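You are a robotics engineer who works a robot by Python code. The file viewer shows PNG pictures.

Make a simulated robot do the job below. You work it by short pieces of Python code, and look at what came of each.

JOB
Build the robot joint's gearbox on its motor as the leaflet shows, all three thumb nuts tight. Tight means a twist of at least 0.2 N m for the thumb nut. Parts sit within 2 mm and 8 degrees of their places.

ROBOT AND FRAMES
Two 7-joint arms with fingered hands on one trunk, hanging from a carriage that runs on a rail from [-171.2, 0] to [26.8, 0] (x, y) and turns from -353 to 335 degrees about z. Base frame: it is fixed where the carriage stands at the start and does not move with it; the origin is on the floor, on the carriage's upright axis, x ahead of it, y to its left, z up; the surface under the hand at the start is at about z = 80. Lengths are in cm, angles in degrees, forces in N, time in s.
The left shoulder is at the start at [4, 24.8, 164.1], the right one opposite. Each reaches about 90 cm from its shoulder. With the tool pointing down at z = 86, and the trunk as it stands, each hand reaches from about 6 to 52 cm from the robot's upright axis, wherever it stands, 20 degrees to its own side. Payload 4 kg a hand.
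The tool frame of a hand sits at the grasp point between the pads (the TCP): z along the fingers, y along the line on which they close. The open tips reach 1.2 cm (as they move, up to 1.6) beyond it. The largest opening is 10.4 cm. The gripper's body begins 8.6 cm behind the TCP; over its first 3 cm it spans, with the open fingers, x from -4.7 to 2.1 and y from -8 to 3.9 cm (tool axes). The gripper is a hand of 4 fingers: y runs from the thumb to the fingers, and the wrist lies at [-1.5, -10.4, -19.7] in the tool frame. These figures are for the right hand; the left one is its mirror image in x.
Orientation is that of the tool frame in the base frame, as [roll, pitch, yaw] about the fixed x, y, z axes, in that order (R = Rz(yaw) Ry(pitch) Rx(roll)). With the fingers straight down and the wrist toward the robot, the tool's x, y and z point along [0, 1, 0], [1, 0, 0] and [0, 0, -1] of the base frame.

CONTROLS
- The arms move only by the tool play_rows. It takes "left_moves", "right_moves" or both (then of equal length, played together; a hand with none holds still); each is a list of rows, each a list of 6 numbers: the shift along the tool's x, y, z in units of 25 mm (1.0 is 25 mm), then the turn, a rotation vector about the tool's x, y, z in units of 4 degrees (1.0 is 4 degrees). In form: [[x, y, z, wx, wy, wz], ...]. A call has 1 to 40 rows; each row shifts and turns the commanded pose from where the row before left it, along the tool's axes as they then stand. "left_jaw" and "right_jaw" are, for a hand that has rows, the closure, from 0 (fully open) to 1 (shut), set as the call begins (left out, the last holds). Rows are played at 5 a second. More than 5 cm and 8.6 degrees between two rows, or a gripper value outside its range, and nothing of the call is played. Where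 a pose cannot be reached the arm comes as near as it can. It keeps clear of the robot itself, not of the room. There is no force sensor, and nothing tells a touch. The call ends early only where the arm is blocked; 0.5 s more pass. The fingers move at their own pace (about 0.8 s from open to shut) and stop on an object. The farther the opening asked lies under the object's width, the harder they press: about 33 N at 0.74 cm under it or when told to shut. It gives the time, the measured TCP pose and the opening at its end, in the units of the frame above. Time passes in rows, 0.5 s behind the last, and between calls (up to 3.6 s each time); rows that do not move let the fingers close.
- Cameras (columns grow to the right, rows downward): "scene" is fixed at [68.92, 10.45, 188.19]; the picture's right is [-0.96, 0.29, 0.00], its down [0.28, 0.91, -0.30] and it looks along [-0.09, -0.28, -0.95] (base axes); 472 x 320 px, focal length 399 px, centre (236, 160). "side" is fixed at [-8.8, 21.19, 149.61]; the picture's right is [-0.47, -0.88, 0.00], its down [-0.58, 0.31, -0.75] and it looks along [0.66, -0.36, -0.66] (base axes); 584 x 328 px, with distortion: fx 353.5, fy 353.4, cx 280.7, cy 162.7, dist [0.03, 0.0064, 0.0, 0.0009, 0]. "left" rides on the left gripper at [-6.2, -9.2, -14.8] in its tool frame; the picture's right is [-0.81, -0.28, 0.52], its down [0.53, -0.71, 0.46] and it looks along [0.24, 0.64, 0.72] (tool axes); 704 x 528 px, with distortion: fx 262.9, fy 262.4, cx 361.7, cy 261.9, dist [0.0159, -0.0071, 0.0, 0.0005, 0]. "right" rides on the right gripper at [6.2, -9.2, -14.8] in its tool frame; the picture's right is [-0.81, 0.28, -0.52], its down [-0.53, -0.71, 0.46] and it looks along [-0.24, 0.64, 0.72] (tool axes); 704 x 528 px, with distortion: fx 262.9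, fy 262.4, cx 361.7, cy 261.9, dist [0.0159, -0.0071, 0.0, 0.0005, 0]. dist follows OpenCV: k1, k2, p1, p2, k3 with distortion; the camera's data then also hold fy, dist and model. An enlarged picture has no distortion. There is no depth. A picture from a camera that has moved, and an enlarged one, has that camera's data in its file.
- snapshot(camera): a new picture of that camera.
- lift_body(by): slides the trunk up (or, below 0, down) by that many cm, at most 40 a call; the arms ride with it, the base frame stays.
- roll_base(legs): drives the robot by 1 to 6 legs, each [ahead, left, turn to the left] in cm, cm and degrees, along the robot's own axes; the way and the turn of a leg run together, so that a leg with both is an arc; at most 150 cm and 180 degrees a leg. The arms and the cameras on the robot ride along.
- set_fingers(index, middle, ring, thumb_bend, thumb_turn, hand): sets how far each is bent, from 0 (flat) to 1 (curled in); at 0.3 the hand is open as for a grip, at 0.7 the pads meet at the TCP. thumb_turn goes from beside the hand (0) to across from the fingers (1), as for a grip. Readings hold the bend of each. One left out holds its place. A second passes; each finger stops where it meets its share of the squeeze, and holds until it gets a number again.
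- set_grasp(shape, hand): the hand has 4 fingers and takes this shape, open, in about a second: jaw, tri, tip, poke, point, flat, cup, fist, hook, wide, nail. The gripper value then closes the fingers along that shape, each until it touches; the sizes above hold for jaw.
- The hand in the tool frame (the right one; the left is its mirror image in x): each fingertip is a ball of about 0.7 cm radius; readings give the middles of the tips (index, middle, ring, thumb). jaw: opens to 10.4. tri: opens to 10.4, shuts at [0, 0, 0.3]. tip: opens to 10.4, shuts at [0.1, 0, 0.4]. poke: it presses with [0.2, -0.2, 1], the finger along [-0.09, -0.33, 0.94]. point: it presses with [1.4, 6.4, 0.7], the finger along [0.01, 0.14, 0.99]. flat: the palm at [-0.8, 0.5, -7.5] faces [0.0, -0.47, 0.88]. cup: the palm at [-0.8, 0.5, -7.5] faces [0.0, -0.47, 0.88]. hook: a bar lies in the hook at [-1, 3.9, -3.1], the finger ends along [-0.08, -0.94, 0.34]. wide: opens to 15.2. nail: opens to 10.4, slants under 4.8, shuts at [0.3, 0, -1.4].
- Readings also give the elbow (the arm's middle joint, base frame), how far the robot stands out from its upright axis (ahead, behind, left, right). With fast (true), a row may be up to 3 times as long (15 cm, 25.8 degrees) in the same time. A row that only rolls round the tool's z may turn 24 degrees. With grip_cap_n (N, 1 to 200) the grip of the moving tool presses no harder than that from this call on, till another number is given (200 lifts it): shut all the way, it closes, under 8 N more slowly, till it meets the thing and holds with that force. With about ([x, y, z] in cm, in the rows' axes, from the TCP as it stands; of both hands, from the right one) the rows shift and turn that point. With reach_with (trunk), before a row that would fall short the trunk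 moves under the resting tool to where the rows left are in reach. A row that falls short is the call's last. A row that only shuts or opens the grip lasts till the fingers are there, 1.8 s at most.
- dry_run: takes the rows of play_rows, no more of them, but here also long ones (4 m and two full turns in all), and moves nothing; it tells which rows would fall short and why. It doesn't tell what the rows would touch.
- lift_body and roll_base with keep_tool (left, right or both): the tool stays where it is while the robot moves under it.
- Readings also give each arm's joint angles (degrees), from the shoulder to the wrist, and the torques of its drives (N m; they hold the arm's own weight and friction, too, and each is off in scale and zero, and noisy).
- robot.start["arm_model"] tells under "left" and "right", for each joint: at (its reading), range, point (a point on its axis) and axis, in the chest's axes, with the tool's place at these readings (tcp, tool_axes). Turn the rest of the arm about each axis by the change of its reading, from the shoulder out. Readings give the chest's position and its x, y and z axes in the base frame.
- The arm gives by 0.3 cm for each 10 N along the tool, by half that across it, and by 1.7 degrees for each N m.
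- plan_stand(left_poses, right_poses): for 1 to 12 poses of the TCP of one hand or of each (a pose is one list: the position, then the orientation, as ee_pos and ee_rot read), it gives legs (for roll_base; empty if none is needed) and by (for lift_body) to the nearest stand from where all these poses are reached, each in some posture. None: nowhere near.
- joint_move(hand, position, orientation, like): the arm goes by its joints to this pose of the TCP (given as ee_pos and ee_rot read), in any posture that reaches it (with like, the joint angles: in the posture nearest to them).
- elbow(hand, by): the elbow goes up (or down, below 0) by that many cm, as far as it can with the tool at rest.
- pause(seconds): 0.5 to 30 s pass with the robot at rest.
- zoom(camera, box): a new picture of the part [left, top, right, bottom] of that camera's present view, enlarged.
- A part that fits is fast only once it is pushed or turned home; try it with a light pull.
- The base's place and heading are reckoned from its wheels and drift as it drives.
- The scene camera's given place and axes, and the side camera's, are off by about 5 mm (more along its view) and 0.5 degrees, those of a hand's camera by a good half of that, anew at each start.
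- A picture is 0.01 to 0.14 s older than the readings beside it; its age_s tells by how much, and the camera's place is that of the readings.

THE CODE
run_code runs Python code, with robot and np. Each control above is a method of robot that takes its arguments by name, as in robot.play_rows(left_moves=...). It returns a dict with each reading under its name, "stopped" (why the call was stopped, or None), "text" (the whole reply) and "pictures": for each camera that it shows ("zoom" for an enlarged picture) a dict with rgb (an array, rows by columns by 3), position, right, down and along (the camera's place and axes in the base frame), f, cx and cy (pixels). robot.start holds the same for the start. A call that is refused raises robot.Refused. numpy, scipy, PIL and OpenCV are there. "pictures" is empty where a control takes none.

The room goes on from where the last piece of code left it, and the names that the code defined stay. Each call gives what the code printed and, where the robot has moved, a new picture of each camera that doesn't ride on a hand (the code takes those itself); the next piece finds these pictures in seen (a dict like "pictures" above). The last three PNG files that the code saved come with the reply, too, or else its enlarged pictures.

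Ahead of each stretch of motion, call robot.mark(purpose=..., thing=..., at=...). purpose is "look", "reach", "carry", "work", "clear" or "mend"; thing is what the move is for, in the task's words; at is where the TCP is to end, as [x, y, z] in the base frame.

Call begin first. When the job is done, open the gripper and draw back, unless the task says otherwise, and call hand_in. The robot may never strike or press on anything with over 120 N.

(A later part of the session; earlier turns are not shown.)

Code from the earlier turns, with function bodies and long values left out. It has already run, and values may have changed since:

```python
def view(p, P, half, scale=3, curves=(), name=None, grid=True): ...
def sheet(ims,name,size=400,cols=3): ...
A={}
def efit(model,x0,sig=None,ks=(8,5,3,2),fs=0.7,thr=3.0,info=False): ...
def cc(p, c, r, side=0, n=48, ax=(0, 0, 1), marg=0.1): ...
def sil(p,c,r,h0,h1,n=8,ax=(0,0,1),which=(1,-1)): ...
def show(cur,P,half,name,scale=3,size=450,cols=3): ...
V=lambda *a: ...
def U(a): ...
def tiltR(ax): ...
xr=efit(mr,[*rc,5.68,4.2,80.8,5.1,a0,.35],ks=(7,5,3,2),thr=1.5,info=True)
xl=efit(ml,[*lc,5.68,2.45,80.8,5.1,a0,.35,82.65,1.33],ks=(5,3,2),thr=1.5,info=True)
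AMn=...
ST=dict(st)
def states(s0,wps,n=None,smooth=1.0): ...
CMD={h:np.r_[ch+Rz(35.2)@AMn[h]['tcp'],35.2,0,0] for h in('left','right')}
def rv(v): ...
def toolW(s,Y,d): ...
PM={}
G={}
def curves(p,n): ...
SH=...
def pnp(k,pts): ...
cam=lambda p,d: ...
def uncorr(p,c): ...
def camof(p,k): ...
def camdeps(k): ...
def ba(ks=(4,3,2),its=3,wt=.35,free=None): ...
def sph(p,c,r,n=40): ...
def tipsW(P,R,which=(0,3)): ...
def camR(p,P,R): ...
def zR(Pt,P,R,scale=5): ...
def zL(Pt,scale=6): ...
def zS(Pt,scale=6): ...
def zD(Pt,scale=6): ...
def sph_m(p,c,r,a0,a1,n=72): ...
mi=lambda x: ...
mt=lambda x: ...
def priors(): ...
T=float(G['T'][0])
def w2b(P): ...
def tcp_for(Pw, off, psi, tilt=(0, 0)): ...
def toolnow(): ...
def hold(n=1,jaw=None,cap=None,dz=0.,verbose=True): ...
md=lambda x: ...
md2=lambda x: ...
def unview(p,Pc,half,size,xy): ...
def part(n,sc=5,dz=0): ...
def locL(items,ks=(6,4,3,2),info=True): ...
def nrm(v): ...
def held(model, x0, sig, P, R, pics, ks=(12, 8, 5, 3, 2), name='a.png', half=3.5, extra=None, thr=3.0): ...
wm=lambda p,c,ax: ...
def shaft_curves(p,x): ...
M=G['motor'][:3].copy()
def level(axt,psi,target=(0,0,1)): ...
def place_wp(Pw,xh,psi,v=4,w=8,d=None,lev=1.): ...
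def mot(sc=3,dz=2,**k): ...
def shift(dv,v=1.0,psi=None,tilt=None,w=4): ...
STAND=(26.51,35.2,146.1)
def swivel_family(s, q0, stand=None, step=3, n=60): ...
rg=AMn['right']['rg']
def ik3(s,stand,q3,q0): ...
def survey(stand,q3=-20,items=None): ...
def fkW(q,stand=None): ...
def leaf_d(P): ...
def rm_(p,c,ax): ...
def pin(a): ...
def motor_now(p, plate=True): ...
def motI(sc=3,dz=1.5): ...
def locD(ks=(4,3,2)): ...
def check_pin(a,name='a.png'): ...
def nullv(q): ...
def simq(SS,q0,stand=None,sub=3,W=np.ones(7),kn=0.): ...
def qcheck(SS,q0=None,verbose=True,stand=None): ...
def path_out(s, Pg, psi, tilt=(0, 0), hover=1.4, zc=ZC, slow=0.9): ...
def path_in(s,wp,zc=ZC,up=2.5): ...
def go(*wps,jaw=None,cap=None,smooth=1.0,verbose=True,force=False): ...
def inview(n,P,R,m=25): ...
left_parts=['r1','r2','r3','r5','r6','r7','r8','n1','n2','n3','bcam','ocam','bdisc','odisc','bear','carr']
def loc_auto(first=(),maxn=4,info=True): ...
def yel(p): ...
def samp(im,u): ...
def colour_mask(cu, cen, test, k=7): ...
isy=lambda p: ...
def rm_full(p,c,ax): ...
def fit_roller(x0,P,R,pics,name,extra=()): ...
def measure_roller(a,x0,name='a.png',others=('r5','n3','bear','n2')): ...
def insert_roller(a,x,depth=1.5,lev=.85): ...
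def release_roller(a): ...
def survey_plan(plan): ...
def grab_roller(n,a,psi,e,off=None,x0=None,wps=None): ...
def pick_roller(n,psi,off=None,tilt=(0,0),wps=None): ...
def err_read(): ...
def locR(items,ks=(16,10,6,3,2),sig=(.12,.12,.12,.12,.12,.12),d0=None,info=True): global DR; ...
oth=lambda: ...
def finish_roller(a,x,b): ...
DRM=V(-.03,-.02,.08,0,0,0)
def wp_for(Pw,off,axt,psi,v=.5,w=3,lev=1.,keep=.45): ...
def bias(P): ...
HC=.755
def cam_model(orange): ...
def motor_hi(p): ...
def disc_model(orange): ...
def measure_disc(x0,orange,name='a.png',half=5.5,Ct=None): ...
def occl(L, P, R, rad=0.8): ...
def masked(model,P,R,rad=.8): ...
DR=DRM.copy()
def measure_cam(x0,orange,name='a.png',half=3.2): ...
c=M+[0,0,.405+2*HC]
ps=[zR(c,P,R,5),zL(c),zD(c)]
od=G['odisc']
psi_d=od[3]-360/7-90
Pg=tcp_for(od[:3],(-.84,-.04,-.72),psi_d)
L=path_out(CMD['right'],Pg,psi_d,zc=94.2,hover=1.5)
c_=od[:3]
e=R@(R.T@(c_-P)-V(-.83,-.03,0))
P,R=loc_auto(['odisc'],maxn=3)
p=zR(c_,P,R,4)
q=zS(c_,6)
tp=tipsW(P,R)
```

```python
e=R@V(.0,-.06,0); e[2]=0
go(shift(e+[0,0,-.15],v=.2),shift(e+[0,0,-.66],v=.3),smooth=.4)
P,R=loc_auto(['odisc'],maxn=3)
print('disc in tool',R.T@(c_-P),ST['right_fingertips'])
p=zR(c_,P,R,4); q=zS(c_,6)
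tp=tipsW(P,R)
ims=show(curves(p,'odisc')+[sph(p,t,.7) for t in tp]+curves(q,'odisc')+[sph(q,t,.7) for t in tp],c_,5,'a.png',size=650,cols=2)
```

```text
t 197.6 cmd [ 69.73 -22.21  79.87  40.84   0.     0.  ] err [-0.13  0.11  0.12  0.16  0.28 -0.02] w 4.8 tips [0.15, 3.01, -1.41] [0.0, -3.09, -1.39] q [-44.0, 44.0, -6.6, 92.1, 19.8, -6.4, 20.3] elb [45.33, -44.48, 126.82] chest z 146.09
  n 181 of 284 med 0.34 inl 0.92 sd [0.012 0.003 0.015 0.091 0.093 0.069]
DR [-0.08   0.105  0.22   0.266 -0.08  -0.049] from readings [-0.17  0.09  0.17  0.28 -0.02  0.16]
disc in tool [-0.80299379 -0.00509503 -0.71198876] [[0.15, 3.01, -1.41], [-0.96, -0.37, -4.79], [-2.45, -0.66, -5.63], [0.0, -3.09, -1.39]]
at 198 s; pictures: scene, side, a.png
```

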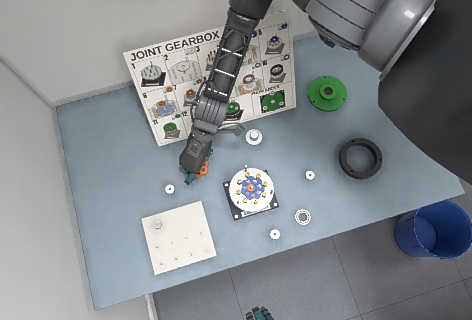

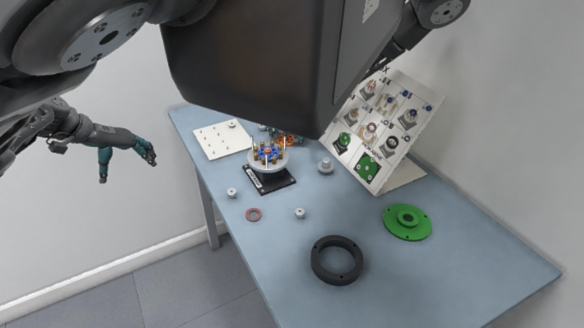

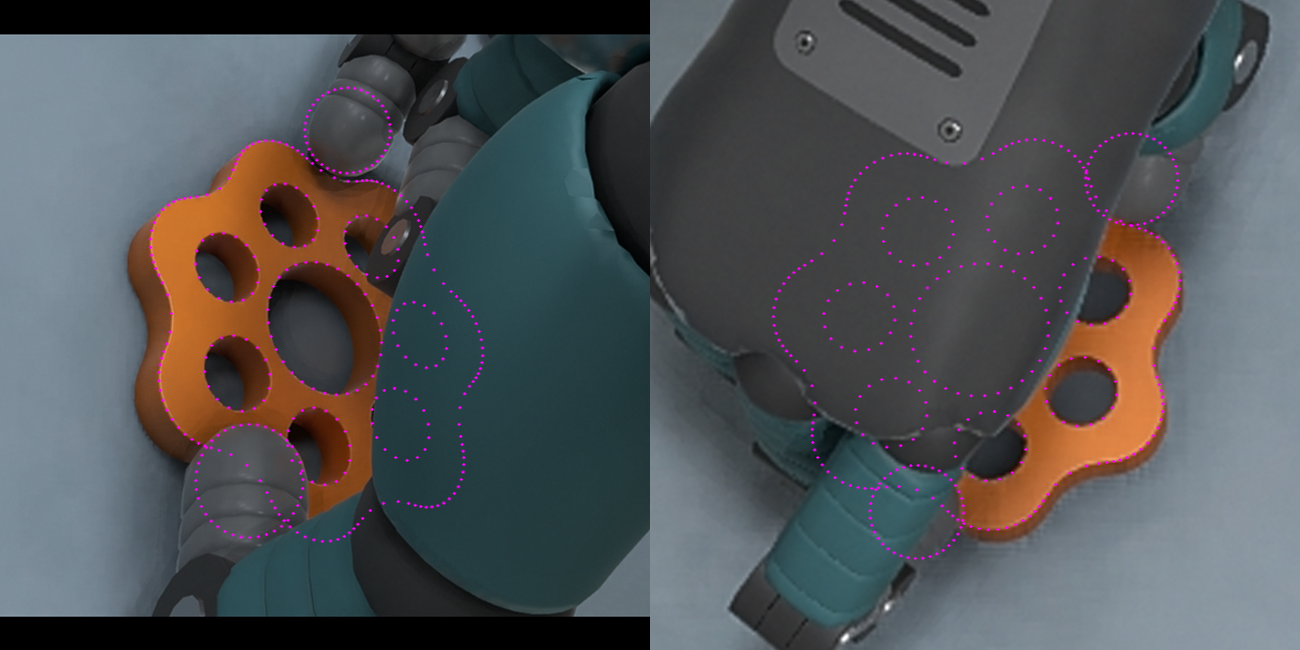

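```python
x0=np.r_[R.T@(c_-P),0,0,od[3]]
hold(1,jaw=1.0,cap=4)
robot.mark(purpose='carry',thing='orange disc',at=[58.0,-9.9,89.2])
go(shift([0,0,1.6],v=.7),smooth=.5)
left_parts.remove('odisc')
P,R=toolW(CMD['right'],G['Y'],DRM); cw=P+R@x0[:3]
xh,c,ax=held(disc_model(True),x0,[.2,.2,.2,.1,.1,4],P,R,[zR(cw,P,R,4)],ks=(20,12,8,5,3,2),half=4.5)
```

```text
t 198.5 cmd [ 69.73 -22.21  79.87  40.84   0.     0.  ] err [-0.13  0.12  0.13  0.16  0.28 -0.02] w 4.46 tips [0.15, 3.01, -1.41] [0.17, -3.13, -1.4] q [-44.0, 44.0, -6.6, 92.1, 19.8, -6.4, 20.3] elb [45.33, -44.48, 126.82] chest z 146.09
t 199.8 cmd [ 69.73 -22.21  81.47  40.84   0.     0.  ] err [-0.07  0.16  0.21  0.16  0.22  0.06] w 4.62 tips [0.14, 3.02, -1.31] [0.17, -3.13, -1.4] q [-46.7, 44.9, -4.2, 95.6, 20.1, -8.1, 20.8] elb [45.05, -44.84, 127.97] chest z 146.09
  n 180 of 284 med 0.24 inl 0.95 sd [0.009 0.014 0.021 0.003 0.003 0.108]
in tool [ -0.84   -0.012  -0.666  -0.008   0.032 182.333] world [ 70.245 -22.812  82.213] tilt [1.7  0.84]
at 200 s; pictures: scene, side, a.png
```

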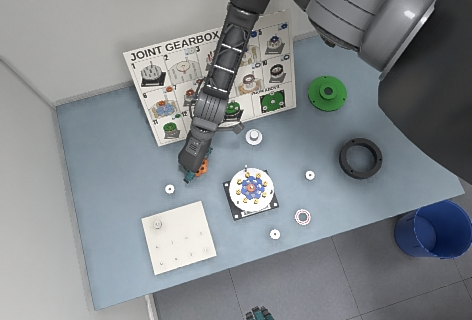

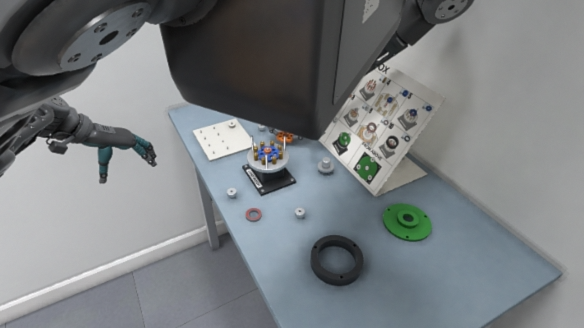

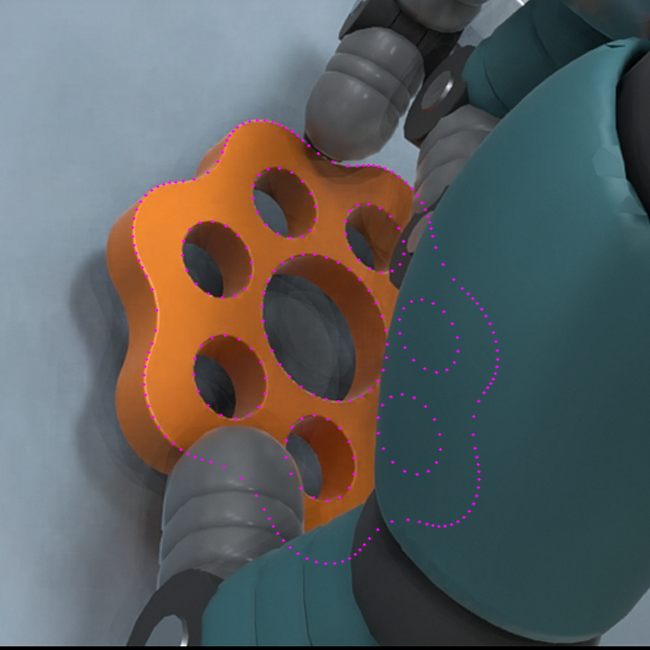

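```python
psi_p=CMD['right'][3]+180-xh[5]
Co=M+V(.248,0,0); DR=np.r_[DRM[:3]+[-.04,.08,0],0,0,0]
wp=wp_for(Co+[0,0,3.0+HC],xh[:3],V(xh[3],xh[4],-1),psi_p,v=1.2,w=4,keep=1.)
L=path_in(CMD['right'],wp,zc=94.2,up=2.0); qcheck(states(CMD['right'],L))
go(*L)
x0=xh.copy(); x0[5]=180
xh,b,P,R=measure_disc(x0,True)
```

```text
BAD end [-59  18  -2 125  -6 -27  20] j1min -64 j2 18 45 j4 95 131 |j5| 20 j6 -30 -8 |j7| 22 elbow y -47 step 7 rows 13
t 202.9 cmd [58.12 -9.98 90.54 38.51  0.77 -1.73] err [ 0.    0.22  0.16 -0.1   0.03  0.07] w 4.4 tips [0.14, 3.02, -1.31] [0.17, -3.13, -1.4] q [-58.9, 17.9, -1.9, 125.4, -5.5, -27.7, 19.7] elb [29.22, -40.37, 127.25] chest z 146.1
  n 505 of 765 med 0.3 inl 0.87 sd [0.008 0.003 0.011 0.022 0.042 0.013]
DR [-0.098  0.113  0.241  0.095  0.167 -0.229] from readings [-0.04  0.2   0.21  0.04  0.07 -0.1 ]
  n 185 of 284 med 0.28 inl 0.94 sd [0.011 0.017 0.025 0.003 0.003 0.123]
in tool [ -0.836  -0.015  -0.654  -0.024   0.024 180.324] world [ 58.515 -10.474  91.441] tilt [ 0.37 -1.09]
bottom centre from the motor axis [0.208 0.064 3.147] angle off 0.32
at 203 s; pictures: scene, side, a.png
```

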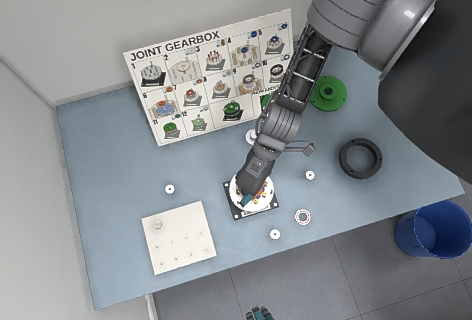

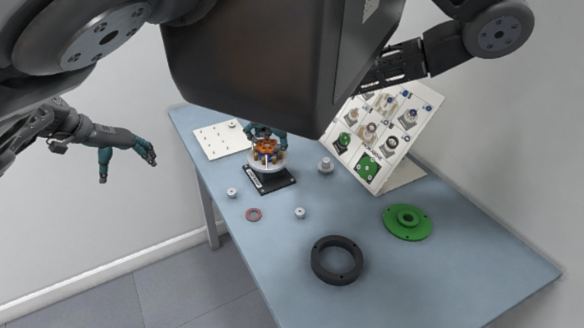

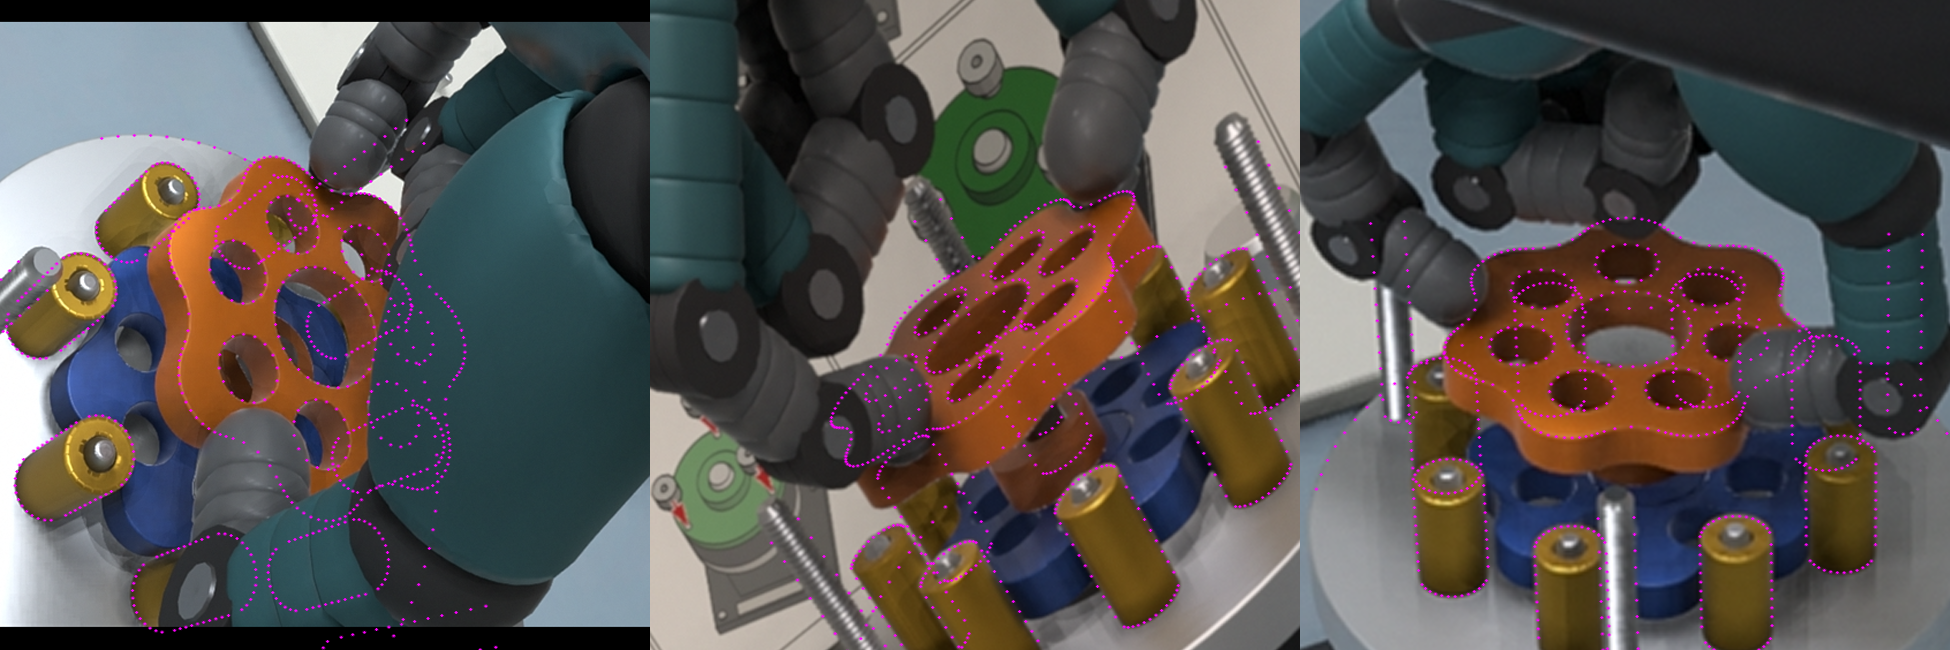

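```python
wp=wp_for(Co+[0,0,2.28+HC],xh[:3],V(xh[3],xh[4],-1),CMD['right'][3]-.3,v=.4,w=3,lev=.8,keep=.75)
print(wp[0]-CMD['right'])
go(wp,smooth=.5)
xh,b,P,R=measure_disc(xh,True)
```

```text
[ 0.02423271 -0.02424987 -0.83939862 -0.3        -0.8590823  -0.26359901]
t 204.0 cmd [ 58.14 -10.    89.7   38.21  -0.09  -1.99] err [-0.13  0.14  0.19  0.2  -0.17  0.38] w 4.4 tips [0.14, 3.02, -1.31] [0.17, -3.13, -1.4] q [-57.7, 16.9, -2.4, 123.9, -6.7, -28.1, 19.2] elb [29.44, -39.85, 126.82] chest z 146.1
  n 503 of 765 med 0.35 inl 0.88 sd [0.007 0.003 0.01  0.021 0.041 0.013]
DR [-0.082  0.155  0.196 -0.173  0.285  0.063] from readings [-0.17  0.12  0.24 -0.17  0.39  0.2 ]
  n 187 of 284 med 0.3 inl 0.93 sd [0.011 0.017 0.025 0.004 0.003 0.127]
in tool [ -0.835  -0.017  -0.66   -0.025   0.024 180.284] world [ 58.55  -10.443  90.577] tilt [ 0.26 -0.05]
bottom centre from the motor axis [0.245 0.081 2.283] angle off 0.28
at 204 s; pictures: scene, side, a.png
```

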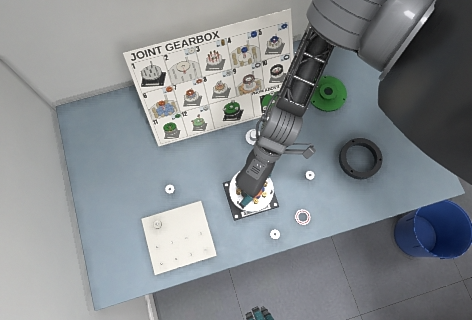

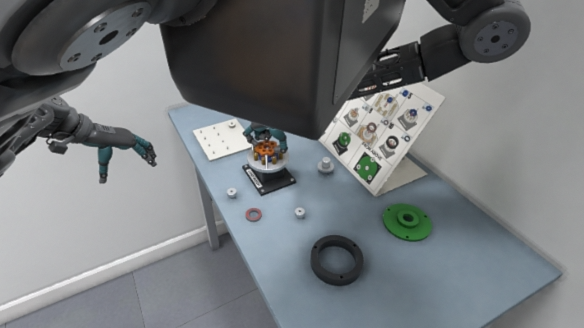

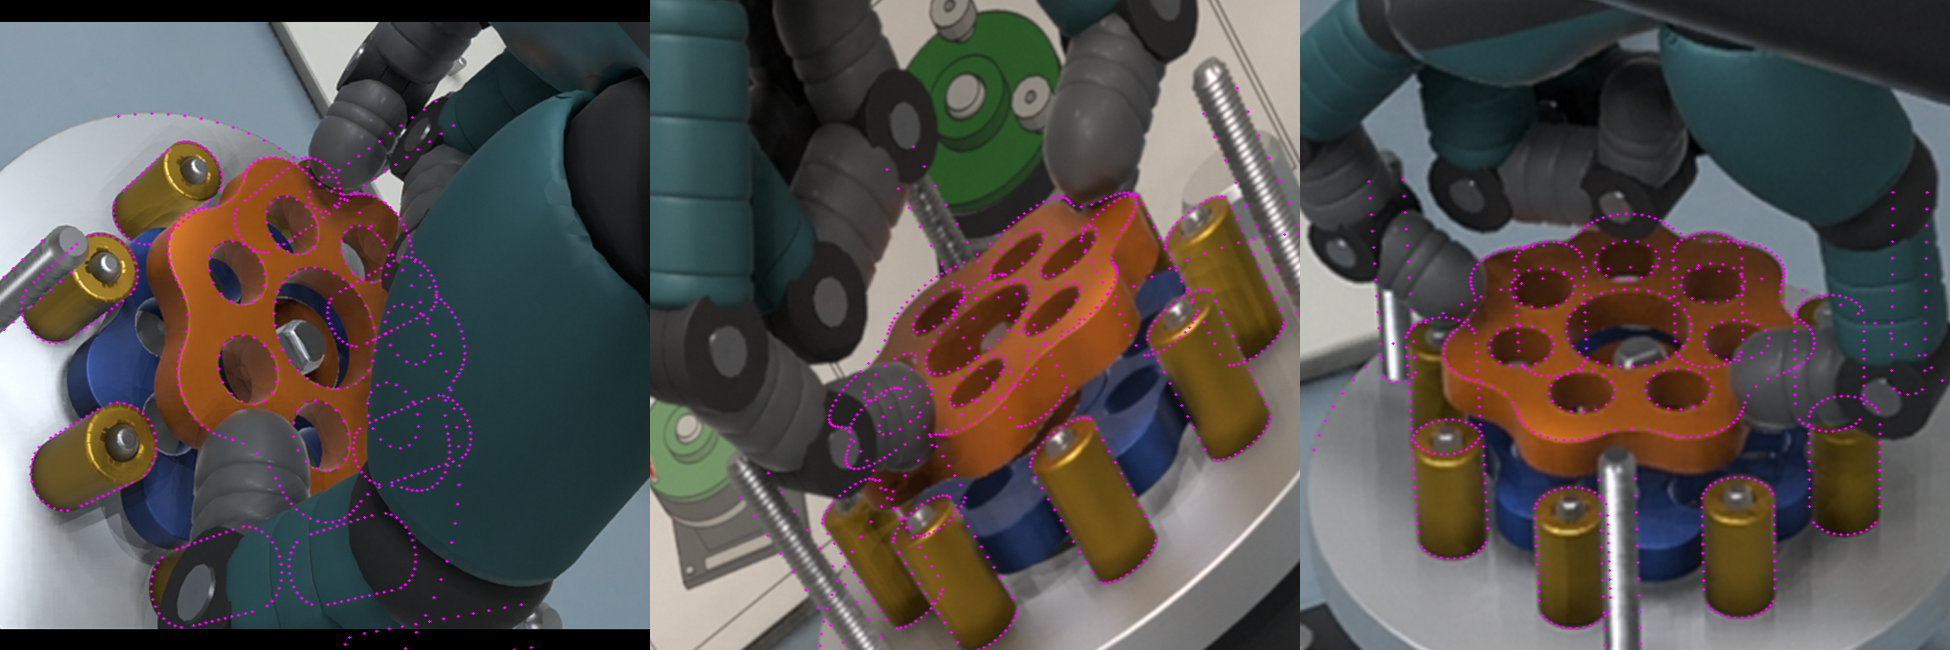

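```python
go(shift([0,-.075,-.15],v=.2),shift([0,-.075,-.58],v=.22),smooth=.4)
xh,b,P,R=measure_disc(xh,True)
```

```text
t 205.3 cmd [ 58.14 -10.08  89.12  38.21  -0.09  -1.99] err [-0.21  0.14  0.12  0.2  -0.17  0.38] w 3.29 tips [0.21, 2.23, -1.33] [0.11, -2.48, -1.52] q [-57.4, 16.8, -2.5, 122.8, -6.8, -27.4, 19.2] elb [29.37, -39.54, 126.68] chest z 146.1
  n 370 of 765 med 0.82 inl 0.68 sd [0.007 0.003 0.011 0.037 0.045 0.021]
DR [-0.114  0.054  0.317 -0.119  1.006  0.545] from readings [-0.25  0.12  0.17 -0.17  0.39  0.2 ]
  n 74 of 284 med 0.71 inl 0.68 sd [0.02  0.031 0.045 0.006 0.005 0.26 ]
in tool [ -0.852  -0.041  -0.574  -0.15    0.017 180.097] world [ 58.526 -10.645  90.026] tilt [ 5.11 -5.83]
bottom centre from the motor axis [ 0.157 -0.045  1.739] angle off 0.1
at 206 s; pictures: scene, side, a.png
```

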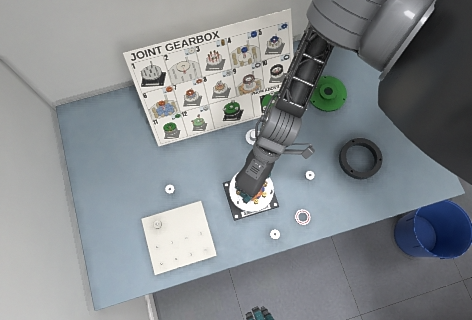

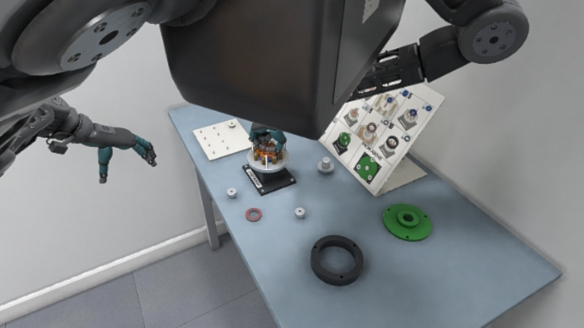

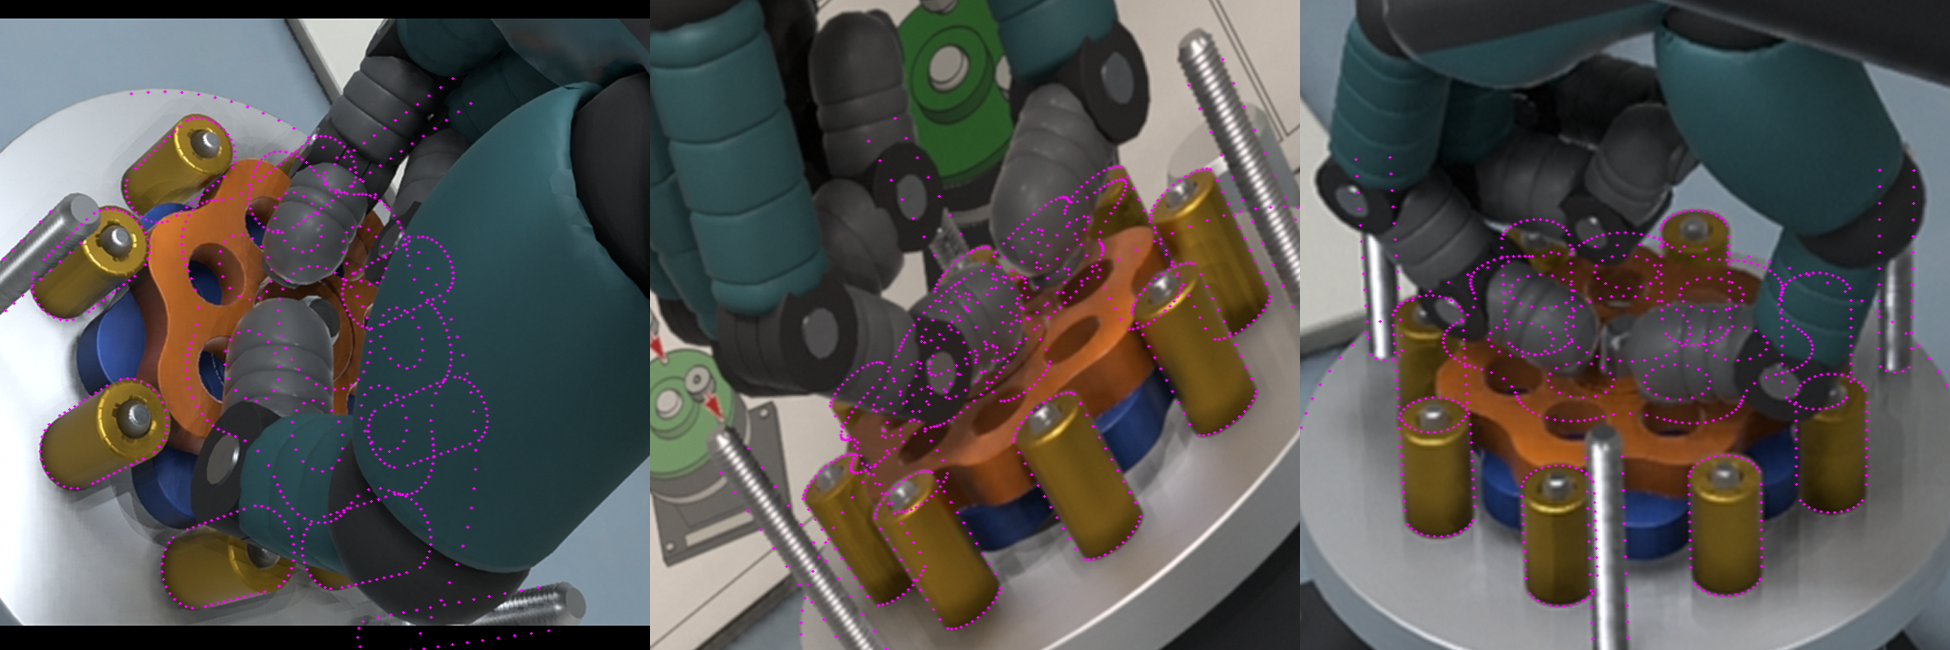

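```python
robot.mark(purpose='clear',thing='orange disc',at=[float(v) for v in np.round(CMD['right'][:3],1)])
hold(1,jaw=0.72)
P,R=locR([motI(2.5,1)]+[part(n) for n in oth()])
c=Co+[0,0,.405+2*HC]
ps=[zR(c,P,R,3.5),zL(c,5),zD(c)]
md=lambda x:sum([occl(disc_model(True)(p,x[:3],nrm(V(x[3],x[4],1)),x[5]),P,R) for p in ps],[])
x=efit(md,np.r_[c,0,0,180],[.1,.1,.2,.05,.05,3],ks=(8,5,3,2),info=True); print(np.round(x-np.r_[M,0,0,0],3))
ims=show(md(x),c,5.,'a.png',size=650)
```

```text
t 207.1 cmd [ 58.14 -10.08  89.12  38.21  -0.09  -1.99] err [-0.01 -0.    0.14  0.1  -0.11  0.31] w 2.87 tips [0.17, 2.16, -1.29] [0.18, -2.3, -1.48] q [-57.3, 16.9, -2.4, 122.8, -6.6, -27.4, 19.3] elb [29.38, -39.8, 126.69] chest z 146.1
  n 503 of 765 med 0.31 inl 0.85 sd [0.006 0.003 0.009 0.021 0.038 0.013]
DR [-0.034  0.043  0.172 -0.191  0.385  0.05 ] from readings [-0.05 -0.02  0.19 -0.11  0.31  0.1 ]
  n 540 of 643 med 0.37 inl 0.91 sd [0.003 0.003 0.003 0.001 0.001 0.101]
[  0.217   0.047   1.956   0.002   0.001 181.43 ]
at 207 s; pictures: scene, side, a.png
```

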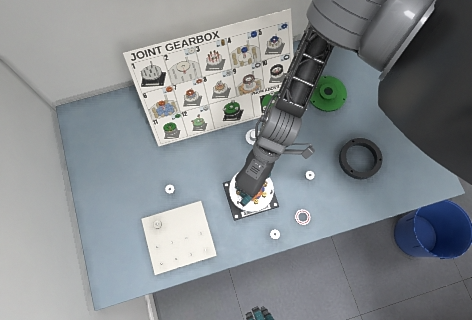

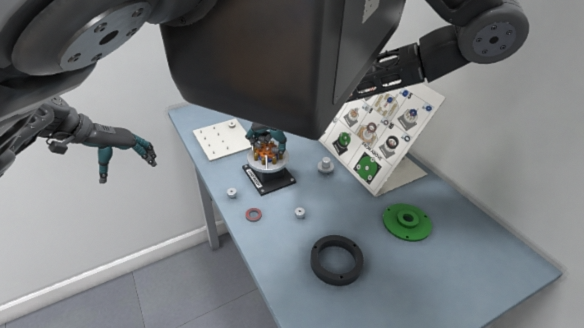

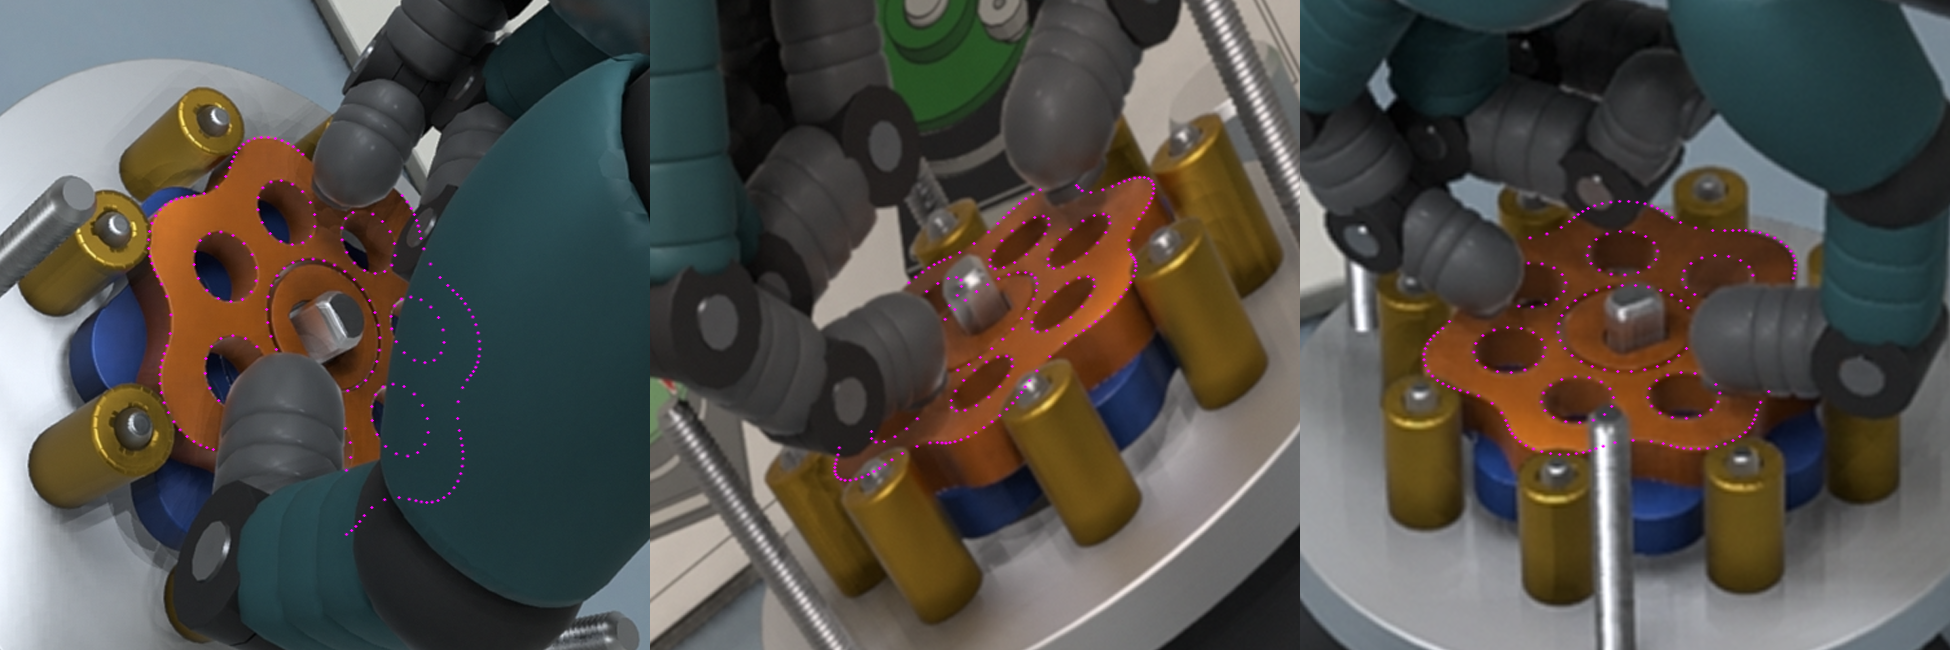

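```python
G['odisc_set']=x.copy()
print(A['ring'],A['lid'], STAND, ST['chest position'])
items=[('motor',(58.3,-10.5,92),(-60,-30,0,30,60,90,120)),('motorhi',(58.3,-10.5,98),(-30,30)),('carr',(52.4,-26,84),(-20,10)),('bear',(46.6,-.4,79.6),(0,40,80)),('ring',(25.5,-11.2,81.5),(-30,0,30,60)),('ringhi',(35,-11.2,96),(0,30)),('lid',(26.8,-33.3,80.5),(-30,0,30)),('lidhi',(40,-23,95),(0,)),('n1',(79.2,-18.4,82),(0,60)),('n2',(41,-10.7,82),(0,60))]
for z in (154,158):
    survey((26.51,35.2,z),q3=-5,items=items)
```

```text
4165  , 144.9562  ],
        [121.49598 , 135.94893 , 144.93933 ],
        [121.68503 , 136.56242 , 144.80765 ],
        ...,
        [123.20964 , 134.54866 , 143.5529  ],
        [123.22127 , 135.34795 , 143.90631 ],
        [122.9098  , 135.79338 , 144.23468 ]]], shape=(320, 472, 3), dtype=float32))}, {'position': array([ -8.59941094,  20.82335469, 150.16561317]), 'right': array([-0.46835044, -0.8835655 ,  0.00055975]), 'down': array([-0.58358969,  0.30890806, -0.75091721]), 'along': array([ 0.66332829, -0.35200941, -0.66031956]), 'f': 1766.8, 'cx': -334.5, 'cy': -123.0, 'age_s': 0.085, 'rgb': array([[[124, 138, 150],
        [123, 139, 150],
        [124, 140, 150],
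        ...,
        [139, 141, 139],
        [139, 141, 140],
        [139, 143, 140]],

       [[123, 138, 149],
        [123, 138, 149],
        [122, 138, 149],
        ...,
        [139, 140, 139],
        [139, 141, 140],
        [139, 141, 140]],

       [[123, 138, 149],
        [123, 139, 149],
        [123, 138, 149],
        ...,
        [140, 142, 141],
        [139, 141, 140],
        [138, 140, 140]],

       ...,

       [[ 83,  92, 101],
        [ 82,  92, 101],
        [ 81,  90,  99],
        ...,
        [116, 131, 142],
        [115, 130, 141],
        [117, 131, 143]],

       [[ 84,  93, 102],
        [ 84,  93, 102],
        [ 83,  92, 101],
        ...,
        [115, 129, 141],
        [115, 130, 142],
        [115, 129, 141]],

       [[ 86,  96, 105],
        [ 84,  93, 102],
        [ 83,  92, 101],
        ...,
        [115, 129, 141],
        [114, 129, 141],
        [114, 129, 141]]], shape=(327, 584, 3), dtype=uint8), '_g': (array([[[124, 138, 150],
        [123, 139, 150],
        [124, 140, 150],
        ...,
        [139, 141, 139],
        [139, 141, 140],
        [139, 143, 140]],

       [[123, 138, 149],
        [123, 138, 149],
        [122, 138, 149],
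        ...,
        [139, 140, 139],
        [139, 141, 140],
        [139, 141, 140]],

       [[123, 138, 149],
        [123, 139, 149],
        [123, 138, 149],
        ...,
        [140, 142, 141],
        [139, 141, 140],
        [138, 140, 140]],

       ...,

       [[ 83,  92, 101],
        [ 82,  92, 101],
        [ 81,  90,  99],
        ...,
        [116, 131, 142],
        [115, 130, 141],
        [117, 131, 143]],

       [[ 84,  93, 102],
        [ 84,  93, 102],
        [ 83,  92, 101],
        ...,
        [115, 129, 141],
        [115, 130, 142],
        [115, 129, 141]],

       [[ 86,  96, 105],
        [ 84,  93, 102],
        [ 83,  92, 101],
        ...,
        [115, 129, 141],
        [114, 129, 141],
        [114, 129, 141]]], shape=(327, 584, 3), dtype=uint8), array([[[123.32769 , 138.26405 , 149.56973 ],
        [123.145874, 138.58127 , 149.56056 ],
        [123.01411 , 138.89963 , 149.36008 ],
        ...,
        [139.01227 , 140.78894 , 139.33102 ],
        [138.9999  , 141.14961 , 139.79688 ],
        [138.98929 , 141.6309  , 139.98145 ]],

       [[123.105804, 138.18245 , 149.20552 ],
        [122.95609 , 138.33047 , 149.20187 ],
        [122.71339 , 138.42154 , 149.09544 ],
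        ...,
        [139.10399 , 140.77582 , 139.61458 ],
        [138.99045 , 140.95775 , 139.8734  ],
        [138.87726 , 141.1057  , 139.99023 ]],

       [[122.90734 , 138.36858 , 149.01334 ],
        [122.83269 , 138.43349 , 149.05344 ],
        [122.90241 , 138.37062 , 149.24202 ],
        ...,
        [139.15073 , 141.03029 , 140.03548 ],
        [138.79463 , 140.79852 , 139.95935 ],
        [138.48067 , 140.60474 , 140.04482 ]],

       ...,

       [[ 81.37322 ,  90.822395,  99.60332 ],
        [ 80.78293 ,  90.33544 ,  99.11278 ],
        [ 80.2443  ,  89.73902 ,  98.47972 ],
        ...,
        [115.46245 , 130.49136 , 141.71016 ],
        [115.24167 , 130.2471  , 141.57365 ],
        [115.57637 , 130.33975 , 141.87561 ]],

       [[ 83.840675,  93.05183 , 102.04205 ],
        [ 83.40817 ,  92.58471 , 101.56941 ],
        [ 82.643196,  91.82374 , 100.69501 ],
        ...,
        [115.24933 , 129.63327 , 141.42209 ],
        [114.967514, 129.6471  , 141.47412 ],
        [115.03289 , 129.58006 , 141.48198 ]],

       [[ 84.60157 ,  93.934296, 102.934135],
        [ 83.97954 ,  93.10652 , 102.102455],
        [ 83.09715 ,  92.082214, 100.99772 ],
        ...,
        [114.99051 , 129.21127 , 141.1976  ],
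        [114.56875 , 129.26953 , 141.25417 ],
        [114.46348 , 129.19957 , 141.19116 ]]], shape=(327, 584, 3), dtype=float32))}] (26.51, 35.2, 146.1) [26.5, 0.07, 146.1]
stand (26.51, 35.2, 154)
   motor -60 [-37 -12  -5 106 -51 -78 108] [ 27 -22 127]  
   motor -30 [-45  -9  -5 110 -52 -57  88] [ 24 -26 129]  
   motor 0 [-50   1  -5 112 -42 -39  67] [ 26 -32 131]  
   motor 30 [-52  15  -5 113 -18 -26  36] [ 30 -38 132]  
   motor 60 [-50  28  -5 111  30 -21 -20] [ 36 -42 133]  
   motor 90 [-44  34  -5 107  65 -35 -68] [ 41 -42 133]  
   motor 120 [-35  34  -5 103  69 -58 -94] [ 44 -40 130]  
   motorhi -30 [-50 -13  -5 122 -52 -59  79] [ 21 -24 132]  
   motorhi 30 [-58  21  -5 125 -18 -33  40] [ 31 -41 135]  
   carr -20 [-55  12  -5  94 -57 -38 115] [ 28 -37 133]  
   carr 10 [-58  19  -5  92 -76 -20 116] [ 30 -41 135]  
   bear 0 [-38 -19  -5  75 -94 -31 106] [ 24 -19 128]  
   bear 40 [-41 -10  -5  80 -55  -5  42] [ 26 -24 128]  
   bear 80 [-37  -2  -5  82  51 -26 -86] [ 30 -27 126]  
   ring -30 [ -54  -26   -5   63 -117  -49  156] [ 18 -19 135]  LIM
   ring 0 [ -57  -21   -5   65 -140  -40  153] [ 18 -22 135]  
   ring 30 [ -60  -15   -5   69 -167  -29  157] [ 18 -25 136]  LIM
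   ring 60 [ -61  -10   -5   75 -211  -20  179] [ 19 -29 136]  LIM
   ringhi 0 [-84 -35  -5 111  32  13 -36] [ 12 -18 148]  LIM
   ringhi 30 [-83 -20  -5 114 -27   6  11] [ 13 -26 147]  LIM
   lid -30 [ -60   -4   -5   61 -111  -42  174] [ 21 -31 135]  LIM
   lid 0 [ -60    0   -5   55 -141  -43  179] [ 22 -33 135]  LIM
   lid 30 [ -59    6   -5   52 -167  -44  180] [ 24 -35 135]  LIM
   lidhi 0 [-81   0  -5 113 -91 -25 118] [ 18 -36 146]  LIM
   n1 0 [-20  24  -5  74 -18 -28  67] [ 46 -33 125]  
   n1 60 [-14  33  -5  60  95 -30 -84] [ 51 -34 127]  
   n2 0 [ -54  -14   -5   84 -103  -27  119] [ 20 -25 133]  
   n2 60 [ -54    2   -5   88 -267  -10  249] [ 25 -33 132]  LIM
stand (26.51, 35.2, 158)
   motor -60 [-33  -9  -5  97 -50 -75 113] [ 29 -22 130]  
   motor -30 [-41  -7  -5 101 -53 -55  94] [ 26 -25 132]  
   motor 0 [-46   1  -5 103 -46 -36  72] [ 27 -31 133]  
   motor 30 [-48  12  -5 104 -20 -21  35] [ 31 -36 134]  
   motor 60 [-46  23  -5 102  40 -20 -35] [ 35 -39 135]  
   motor 90 [-40  28  -5  98  67 -36 -78] [ 40 -40 134]  
   motor 120 [ -31   28   -5   94   67  -59 -100] [ 43 -37 132]  
   motorhi -30 [-47 -10  -5 114 -52 -58  85] [ 23 -25 134]  
   motorhi 30 [-54  17  -5 117 -18 -28  37] [ 30 -39 137]  
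   carr -20 [-49  10  -5  83 -63 -35 120] [ 29 -35 135]  
   carr 10 [-51  16  -5  81 -91 -18 128] [ 31 -38 136]  
   bear 0 [ -31  -17   -5   61 -101  -33  118] [ 28 -18 130]  
   bear 40 [ -34   -9   -5   67 -122   -6  111] [ 29 -22 130]  
   bear 80 [ -30   -2   -5   69 -116   22   81] [ 32 -25 128]  
   ring -30 [ -44  -23   -5   47 -115  -53  162] [ 22 -18 134]  LIM
   ring 0 [ -47  -19   -5   49 -139  -45  158] [ 21 -21 135]  
   ring 30 [ -51  -14   -5   55 -164  -34  158] [ 21 -24 136]  LIM
   ring 60 [ -52   -9   -5   62 -202  -24  172] [ 22 -27 136]  LIM
   ringhi 0 [-76 -27  -5 103  52  19 -50] [ 13 -21 148]  LIM
   ringhi 30 [-76 -16  -5 106  13   7 -25] [ 15 -27 147]  LIM
   lid -30 [ -50   -4   -5   45 -116  -45  182] [ 24 -29 135]  LIM
   lid 0 [ -48    0   -5   36 -146  -49  186] [ 26 -30 134]  LIM
   lid 30 [ -46    4   -5   30 -170  -53  183] [ 28 -32 133]  LIM
   lidhi 0 [-75   1  -5 105 -94 -25 123] [ 19 -36 147]  LIM
   n1 0 [-14  21  -5  61 -26 -21  72] [ 47 -30 128]  
   n1 60 [  -5   28   -5   43  103  -32 -100] [ 53 -30 129]  
   n2 0 [ -47  -12   -5   73 -109  -29  128] [ 23 -24 134]  
   n2 60 [ -47    2   -5   77 -242  -11  224] [ 27 -31 134]  LIM
at 207 s; pictures: none, as the robot has not moved
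```

```python
def feas(stand,P,ps,q3s=(-45,-30,-15,0,15,30)):
    best=None
    for q3 in q3s:
        q=AMn['right']['at'].copy()
        for a in np.linspace(stand[1],ps,4): q,e,pts=ik3(np.r_[P,a,0,0],stand,q3,q)
        if e>.1: continue
        cands=[q.copy()]
        q2=q.copy(); q2[4]+=180; q2[5]*=-1; q2[6]+=180; cands.append(q2)
        for qq in cands:
            qq=(qq+180)%360-180
            m=min(np.min(np.minimum(qq-rg[:,0],rg[:,1]-qq)),(pts[3][1]+49.5)*3)
            if best is None or m>best[0]: best=(m,qq)
    return best
items=[('motor',(58.3,-10.5,92),(-60,-30,0,30,60,90,120,150)),('carr',(52.4,-26,84),(0,30)),('bear',(46.6,-.4,79.6),(0,40,80)),('ring',(25.5,-11.2,81.5),(-30,0,30,60,90)),('ringhi',(35,-11.2,96),(0,30,60)),('lid',(26.8,-33.3,80.5),(-30,0,30,60)),('lidhi',(38,-23,95),(0,30)),('n1',(79.2,-18.4,82),(-30,0,30)),('n2',(41,-10.7,82),(0,60))]
for stand in [(16,5,146),(12,0,144),(12,10,146),(8,10,146),(16,-10,146),(4,10,146)]:
    out=[]
    for n,P_,pss in items:
        r_=[feas(stand,V(*P_),ps,(-30,-10,10,30)) for ps in pss]
        out.append(n+':'+','.join('X' if r is None else str(int(r[0])) for r in r_))
    print(stand,' '.join(out))
```

```text
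(16, 5, 146) motor:20,30,35,33,33,33,27,10 carr:35,29 bear:19,30,33 ring:12,11,13,19,22 ringhi:10,8,9 lid:7,5,13,18 lidhi:6,7 n1:28,35,36 n2:31,31
(12, 0, 144) motor:17,24,35,42,39,40,22,7 carr:41,33 bear:16,26,29 ring:15,15,19,25,26 ringhi:9,7,10 lid:10,8,10,16 lidhi:8,10 n1:X,14,X n2:35,34
(12, 10, 146) motor:17,34,37,34,40,36,30,12 carr:28,34 bear:23,33,37 ring:16,14,16,20,20 ringhi:10,8,10 lid:6,6,14,18 lidhi:9,8 n1:28,36,23 n2:35,34
(8, 10, 146) motor:18,35,43,34,39,37,29,13 carr:31,34 bear:23,33,36 ring:21,19,21,19,25 ringhi:12,10,13 lid:11,8,9,14 lidhi:10,14 n1:X,X,X n2:41,35
(16, -10, 146) motor:7,14,24,32,34,31,20,8 carr:33,37 bear:11,20,21 ring:14,15,19,26,33 ringhi:13,11,14 lid:19,14,17,25 lidhi:12,14 n1:X,X,X n2:30,41
(4, 10, 146) motor:21,35,44,38,38,45,28,15 carr:35,34 bear:24,33,35 ring:26,25,27,23,31 ringhi:14,13,17 lid:16,13,18,25 lidhi:13,18 n1:X,X,X n2:41,36
at 207 s; pictures: none, as the robot has not moved
```

```python
print(xr,xl)
def ring_curves(p,c,ang,d,ax=(0,0,1)):
    # c: middle of the top face; d: Ro, Ri, H, Rh, rh
    a=nrm(np.array(ax,float)); Rt=tiltR(a)
    L=[cc(p,c,d[0],-1,96,a,marg=-.2),cc(p,c,d[1],0,96,a),cc(p,c-a*d[2],d[0],1,96,a,marg=.25),cc(p,c-a*d[2],d[1],-1,96,a,marg=.5),sil(p,c,d[0],-d[2]+.2,-.2,6,a)]
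    for k in range(3): L.append(cc(p,c+d[3]*Rt@U(ang+120*k),d[4],0,16,a))
    return L
def lid_curves(p,c,ang,d,ax=(0,0,1)):
    # c: middle of the plate's top face; d: Ro, t, Rhub, Hhub, bore, Rh, rh
    a=nrm(np.array(ax,float)); Rt=tiltR(a)
    L=[cc(p,c,d[0],-1,96,a,marg=0),cc(p,c-a*d[1],d[0],1,96,a,marg=.25),cc(p,c+a*d[3],d[2],0,64,a),cc(p,c,d[2],1,64,a,marg=.2),cc(p,c+a*d[3],d[4],0,48,a)]
    for k in range(3): L.append(cc(p,c+d[5]*Rt@U(ang+120*k),d[6],0,16,a))
    return L
c=V(25.5,-11.2,T+2.49); ps=[zS(c,6),zD(c,6)]
md=lambda x:sum([ring_curves(p,V(x[0],x[1],T+x[5]),x[2],x[3:]) for p in ps],[])
x=efit(md,[25.5,-11.2,-84.7,5.78,4.36,2.49,5.15,.335],[.3,.3,3,.1,.1,.1,.05,.05],ks=(14,8,5,3,2),info=True,thr=1.5); print(np.round(x,3))
G['ring']=V(x[0],x[1],T+x[5],x[2]); G['d_ring']=x[3:].copy(); i1=show(md(x),c,7.5,None,size=600)
c=V(26.8,-33.3,T+.74); ps=[zS(c,6),zD(c,6)]
md=lambda x:sum([lid_curves(p,V(x[0],x[1],T+x[4]),x[2],x[3:]) for p in ps],[])
x=efit(md,[26.8,-33.3,-102.4,5.78,.74,2.5,1.13,1.33,5.15,.335],[.3,.3,3,.1,.1,.1,.1,.1,.05,.05],ks=(14,8,5,3,2),info=True,thr=1.5); print(np.round(x,3))
G['lid']=V(x[0],x[1],T+x[4],x[2]); G['d_lid']=x[3:].copy(); i2=show(md(x),c,7.5,None,size=600)
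sheet(i1+i2,'a.png',600,2)
```

```text
[ 25.37878011 -11.22533493  83.25564179   5.73316842   4.31755848  80.78634236   5.10571822 -84.72992213   0.33223606] [  26.67270449  -33.17700009   81.52154861    5.73161998    2.47714993   80.78696006    5.10759336 -102.38528042    0.33237346   82.64060281    1.31993948]
  n 548 of 566 med 0.25 inl 0.98 sd [0.003 0.004 0.076 0.004 0.003 0.007 0.007 0.005]
[ 25.482 -11.171 -84.686   5.776   4.365   2.525   5.156   0.337]
  n 549 of 552 med 0.11 inl 0.98 sd [0.003 0.005 0.082 0.005 0.009 0.004 0.01  0.005 0.007 0.005]
[  26.798  -33.339 -102.389    5.784    0.764    2.5      1.121    1.334    5.157    0.339]
at 207 s; pictures: a.png
```

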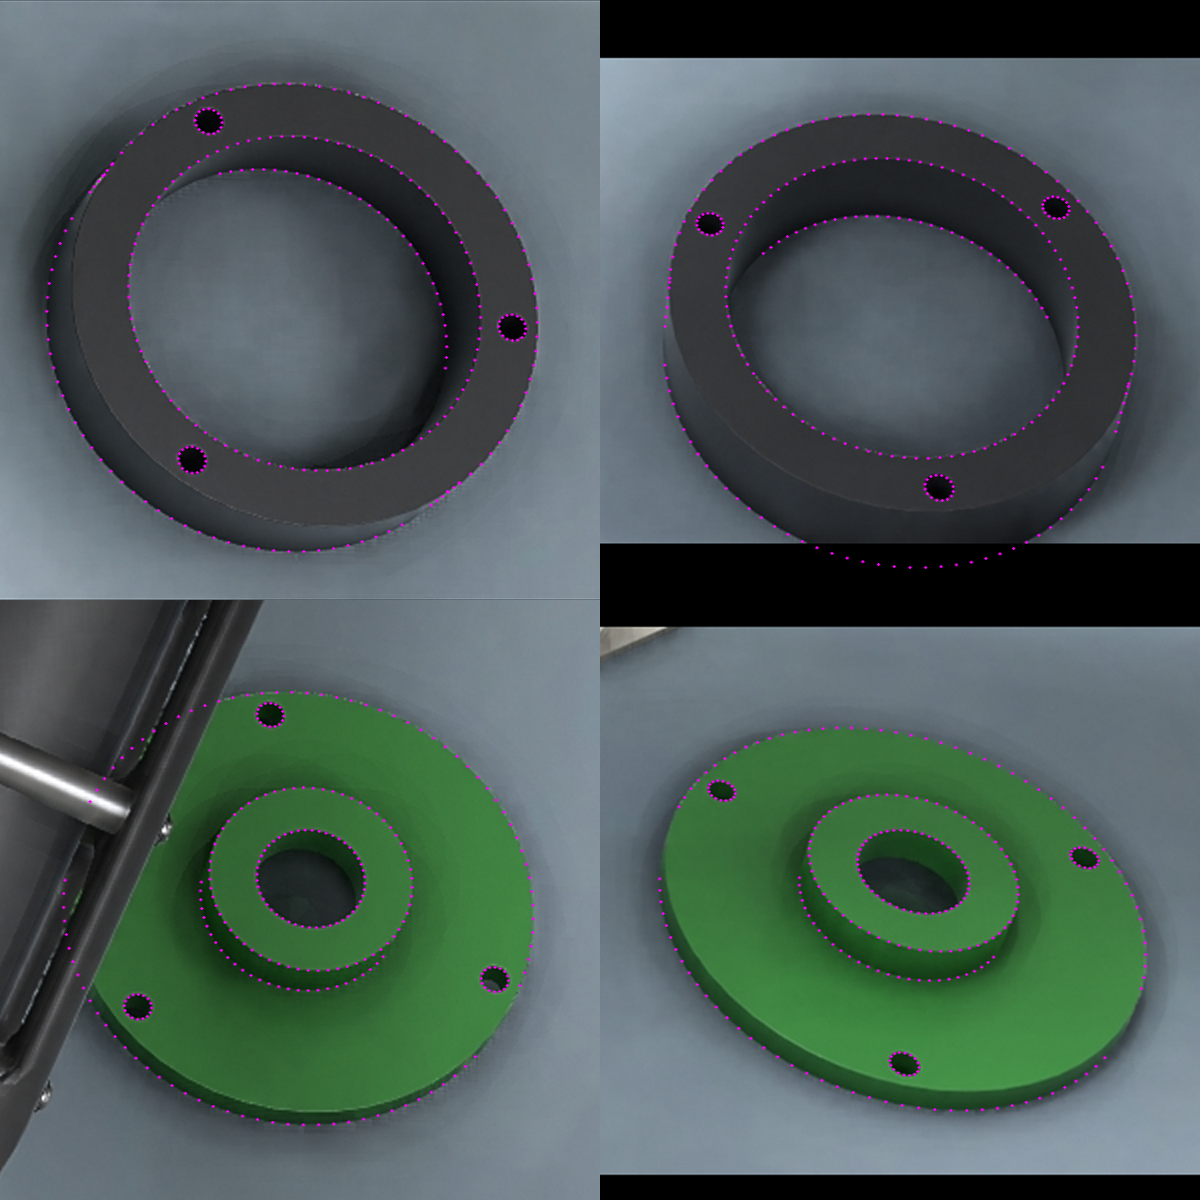

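```python
PM['ring']=('d_ring',lambda p,x,d:ring_curves(p,x[:3],x[3],d)); PM['lid']=('d_lid',lambda p,x,d:lid_curves(p,x[:3],x[3],d))
left_parts+=['ring','lid']
print(G['Y'],G['L1'],G['motor'],G['d_m'],G['carr'],{k:(type(v).__name__) for k,v in SH.items()})
kc=G['carr'][:3]-[0,0,3.2]
P,R=toolW(CMD['right'],G['Y'],DR)
ps=[zD(kc),zL(kc),zR(kc,P,R,6),zS(kc)]
sheet([view(p,kc,3.5,4) for p in ps],'a.png',600,2)
```

```text
[0.00441437 0.06479162 0.01033599] [-0.02604234 -0.0627917   0.02941782 -0.15193657 -0.1557172   0.03825411] [ 58.3018982  -10.52316954  87.53961034  -0.03469672] [5.73239556 3.60494629 0.24593676 5.15646211 0.28990159] [ 52.39838495 -26.00854249  84.39103527] {'R1': 'tuple', 'R2': 'tuple', 'R3': 'tuple', 'L1': 'tuple', 'R0': 'tuple', 'L0': 'tuple'}
at 207 s; pictures: a.png
```

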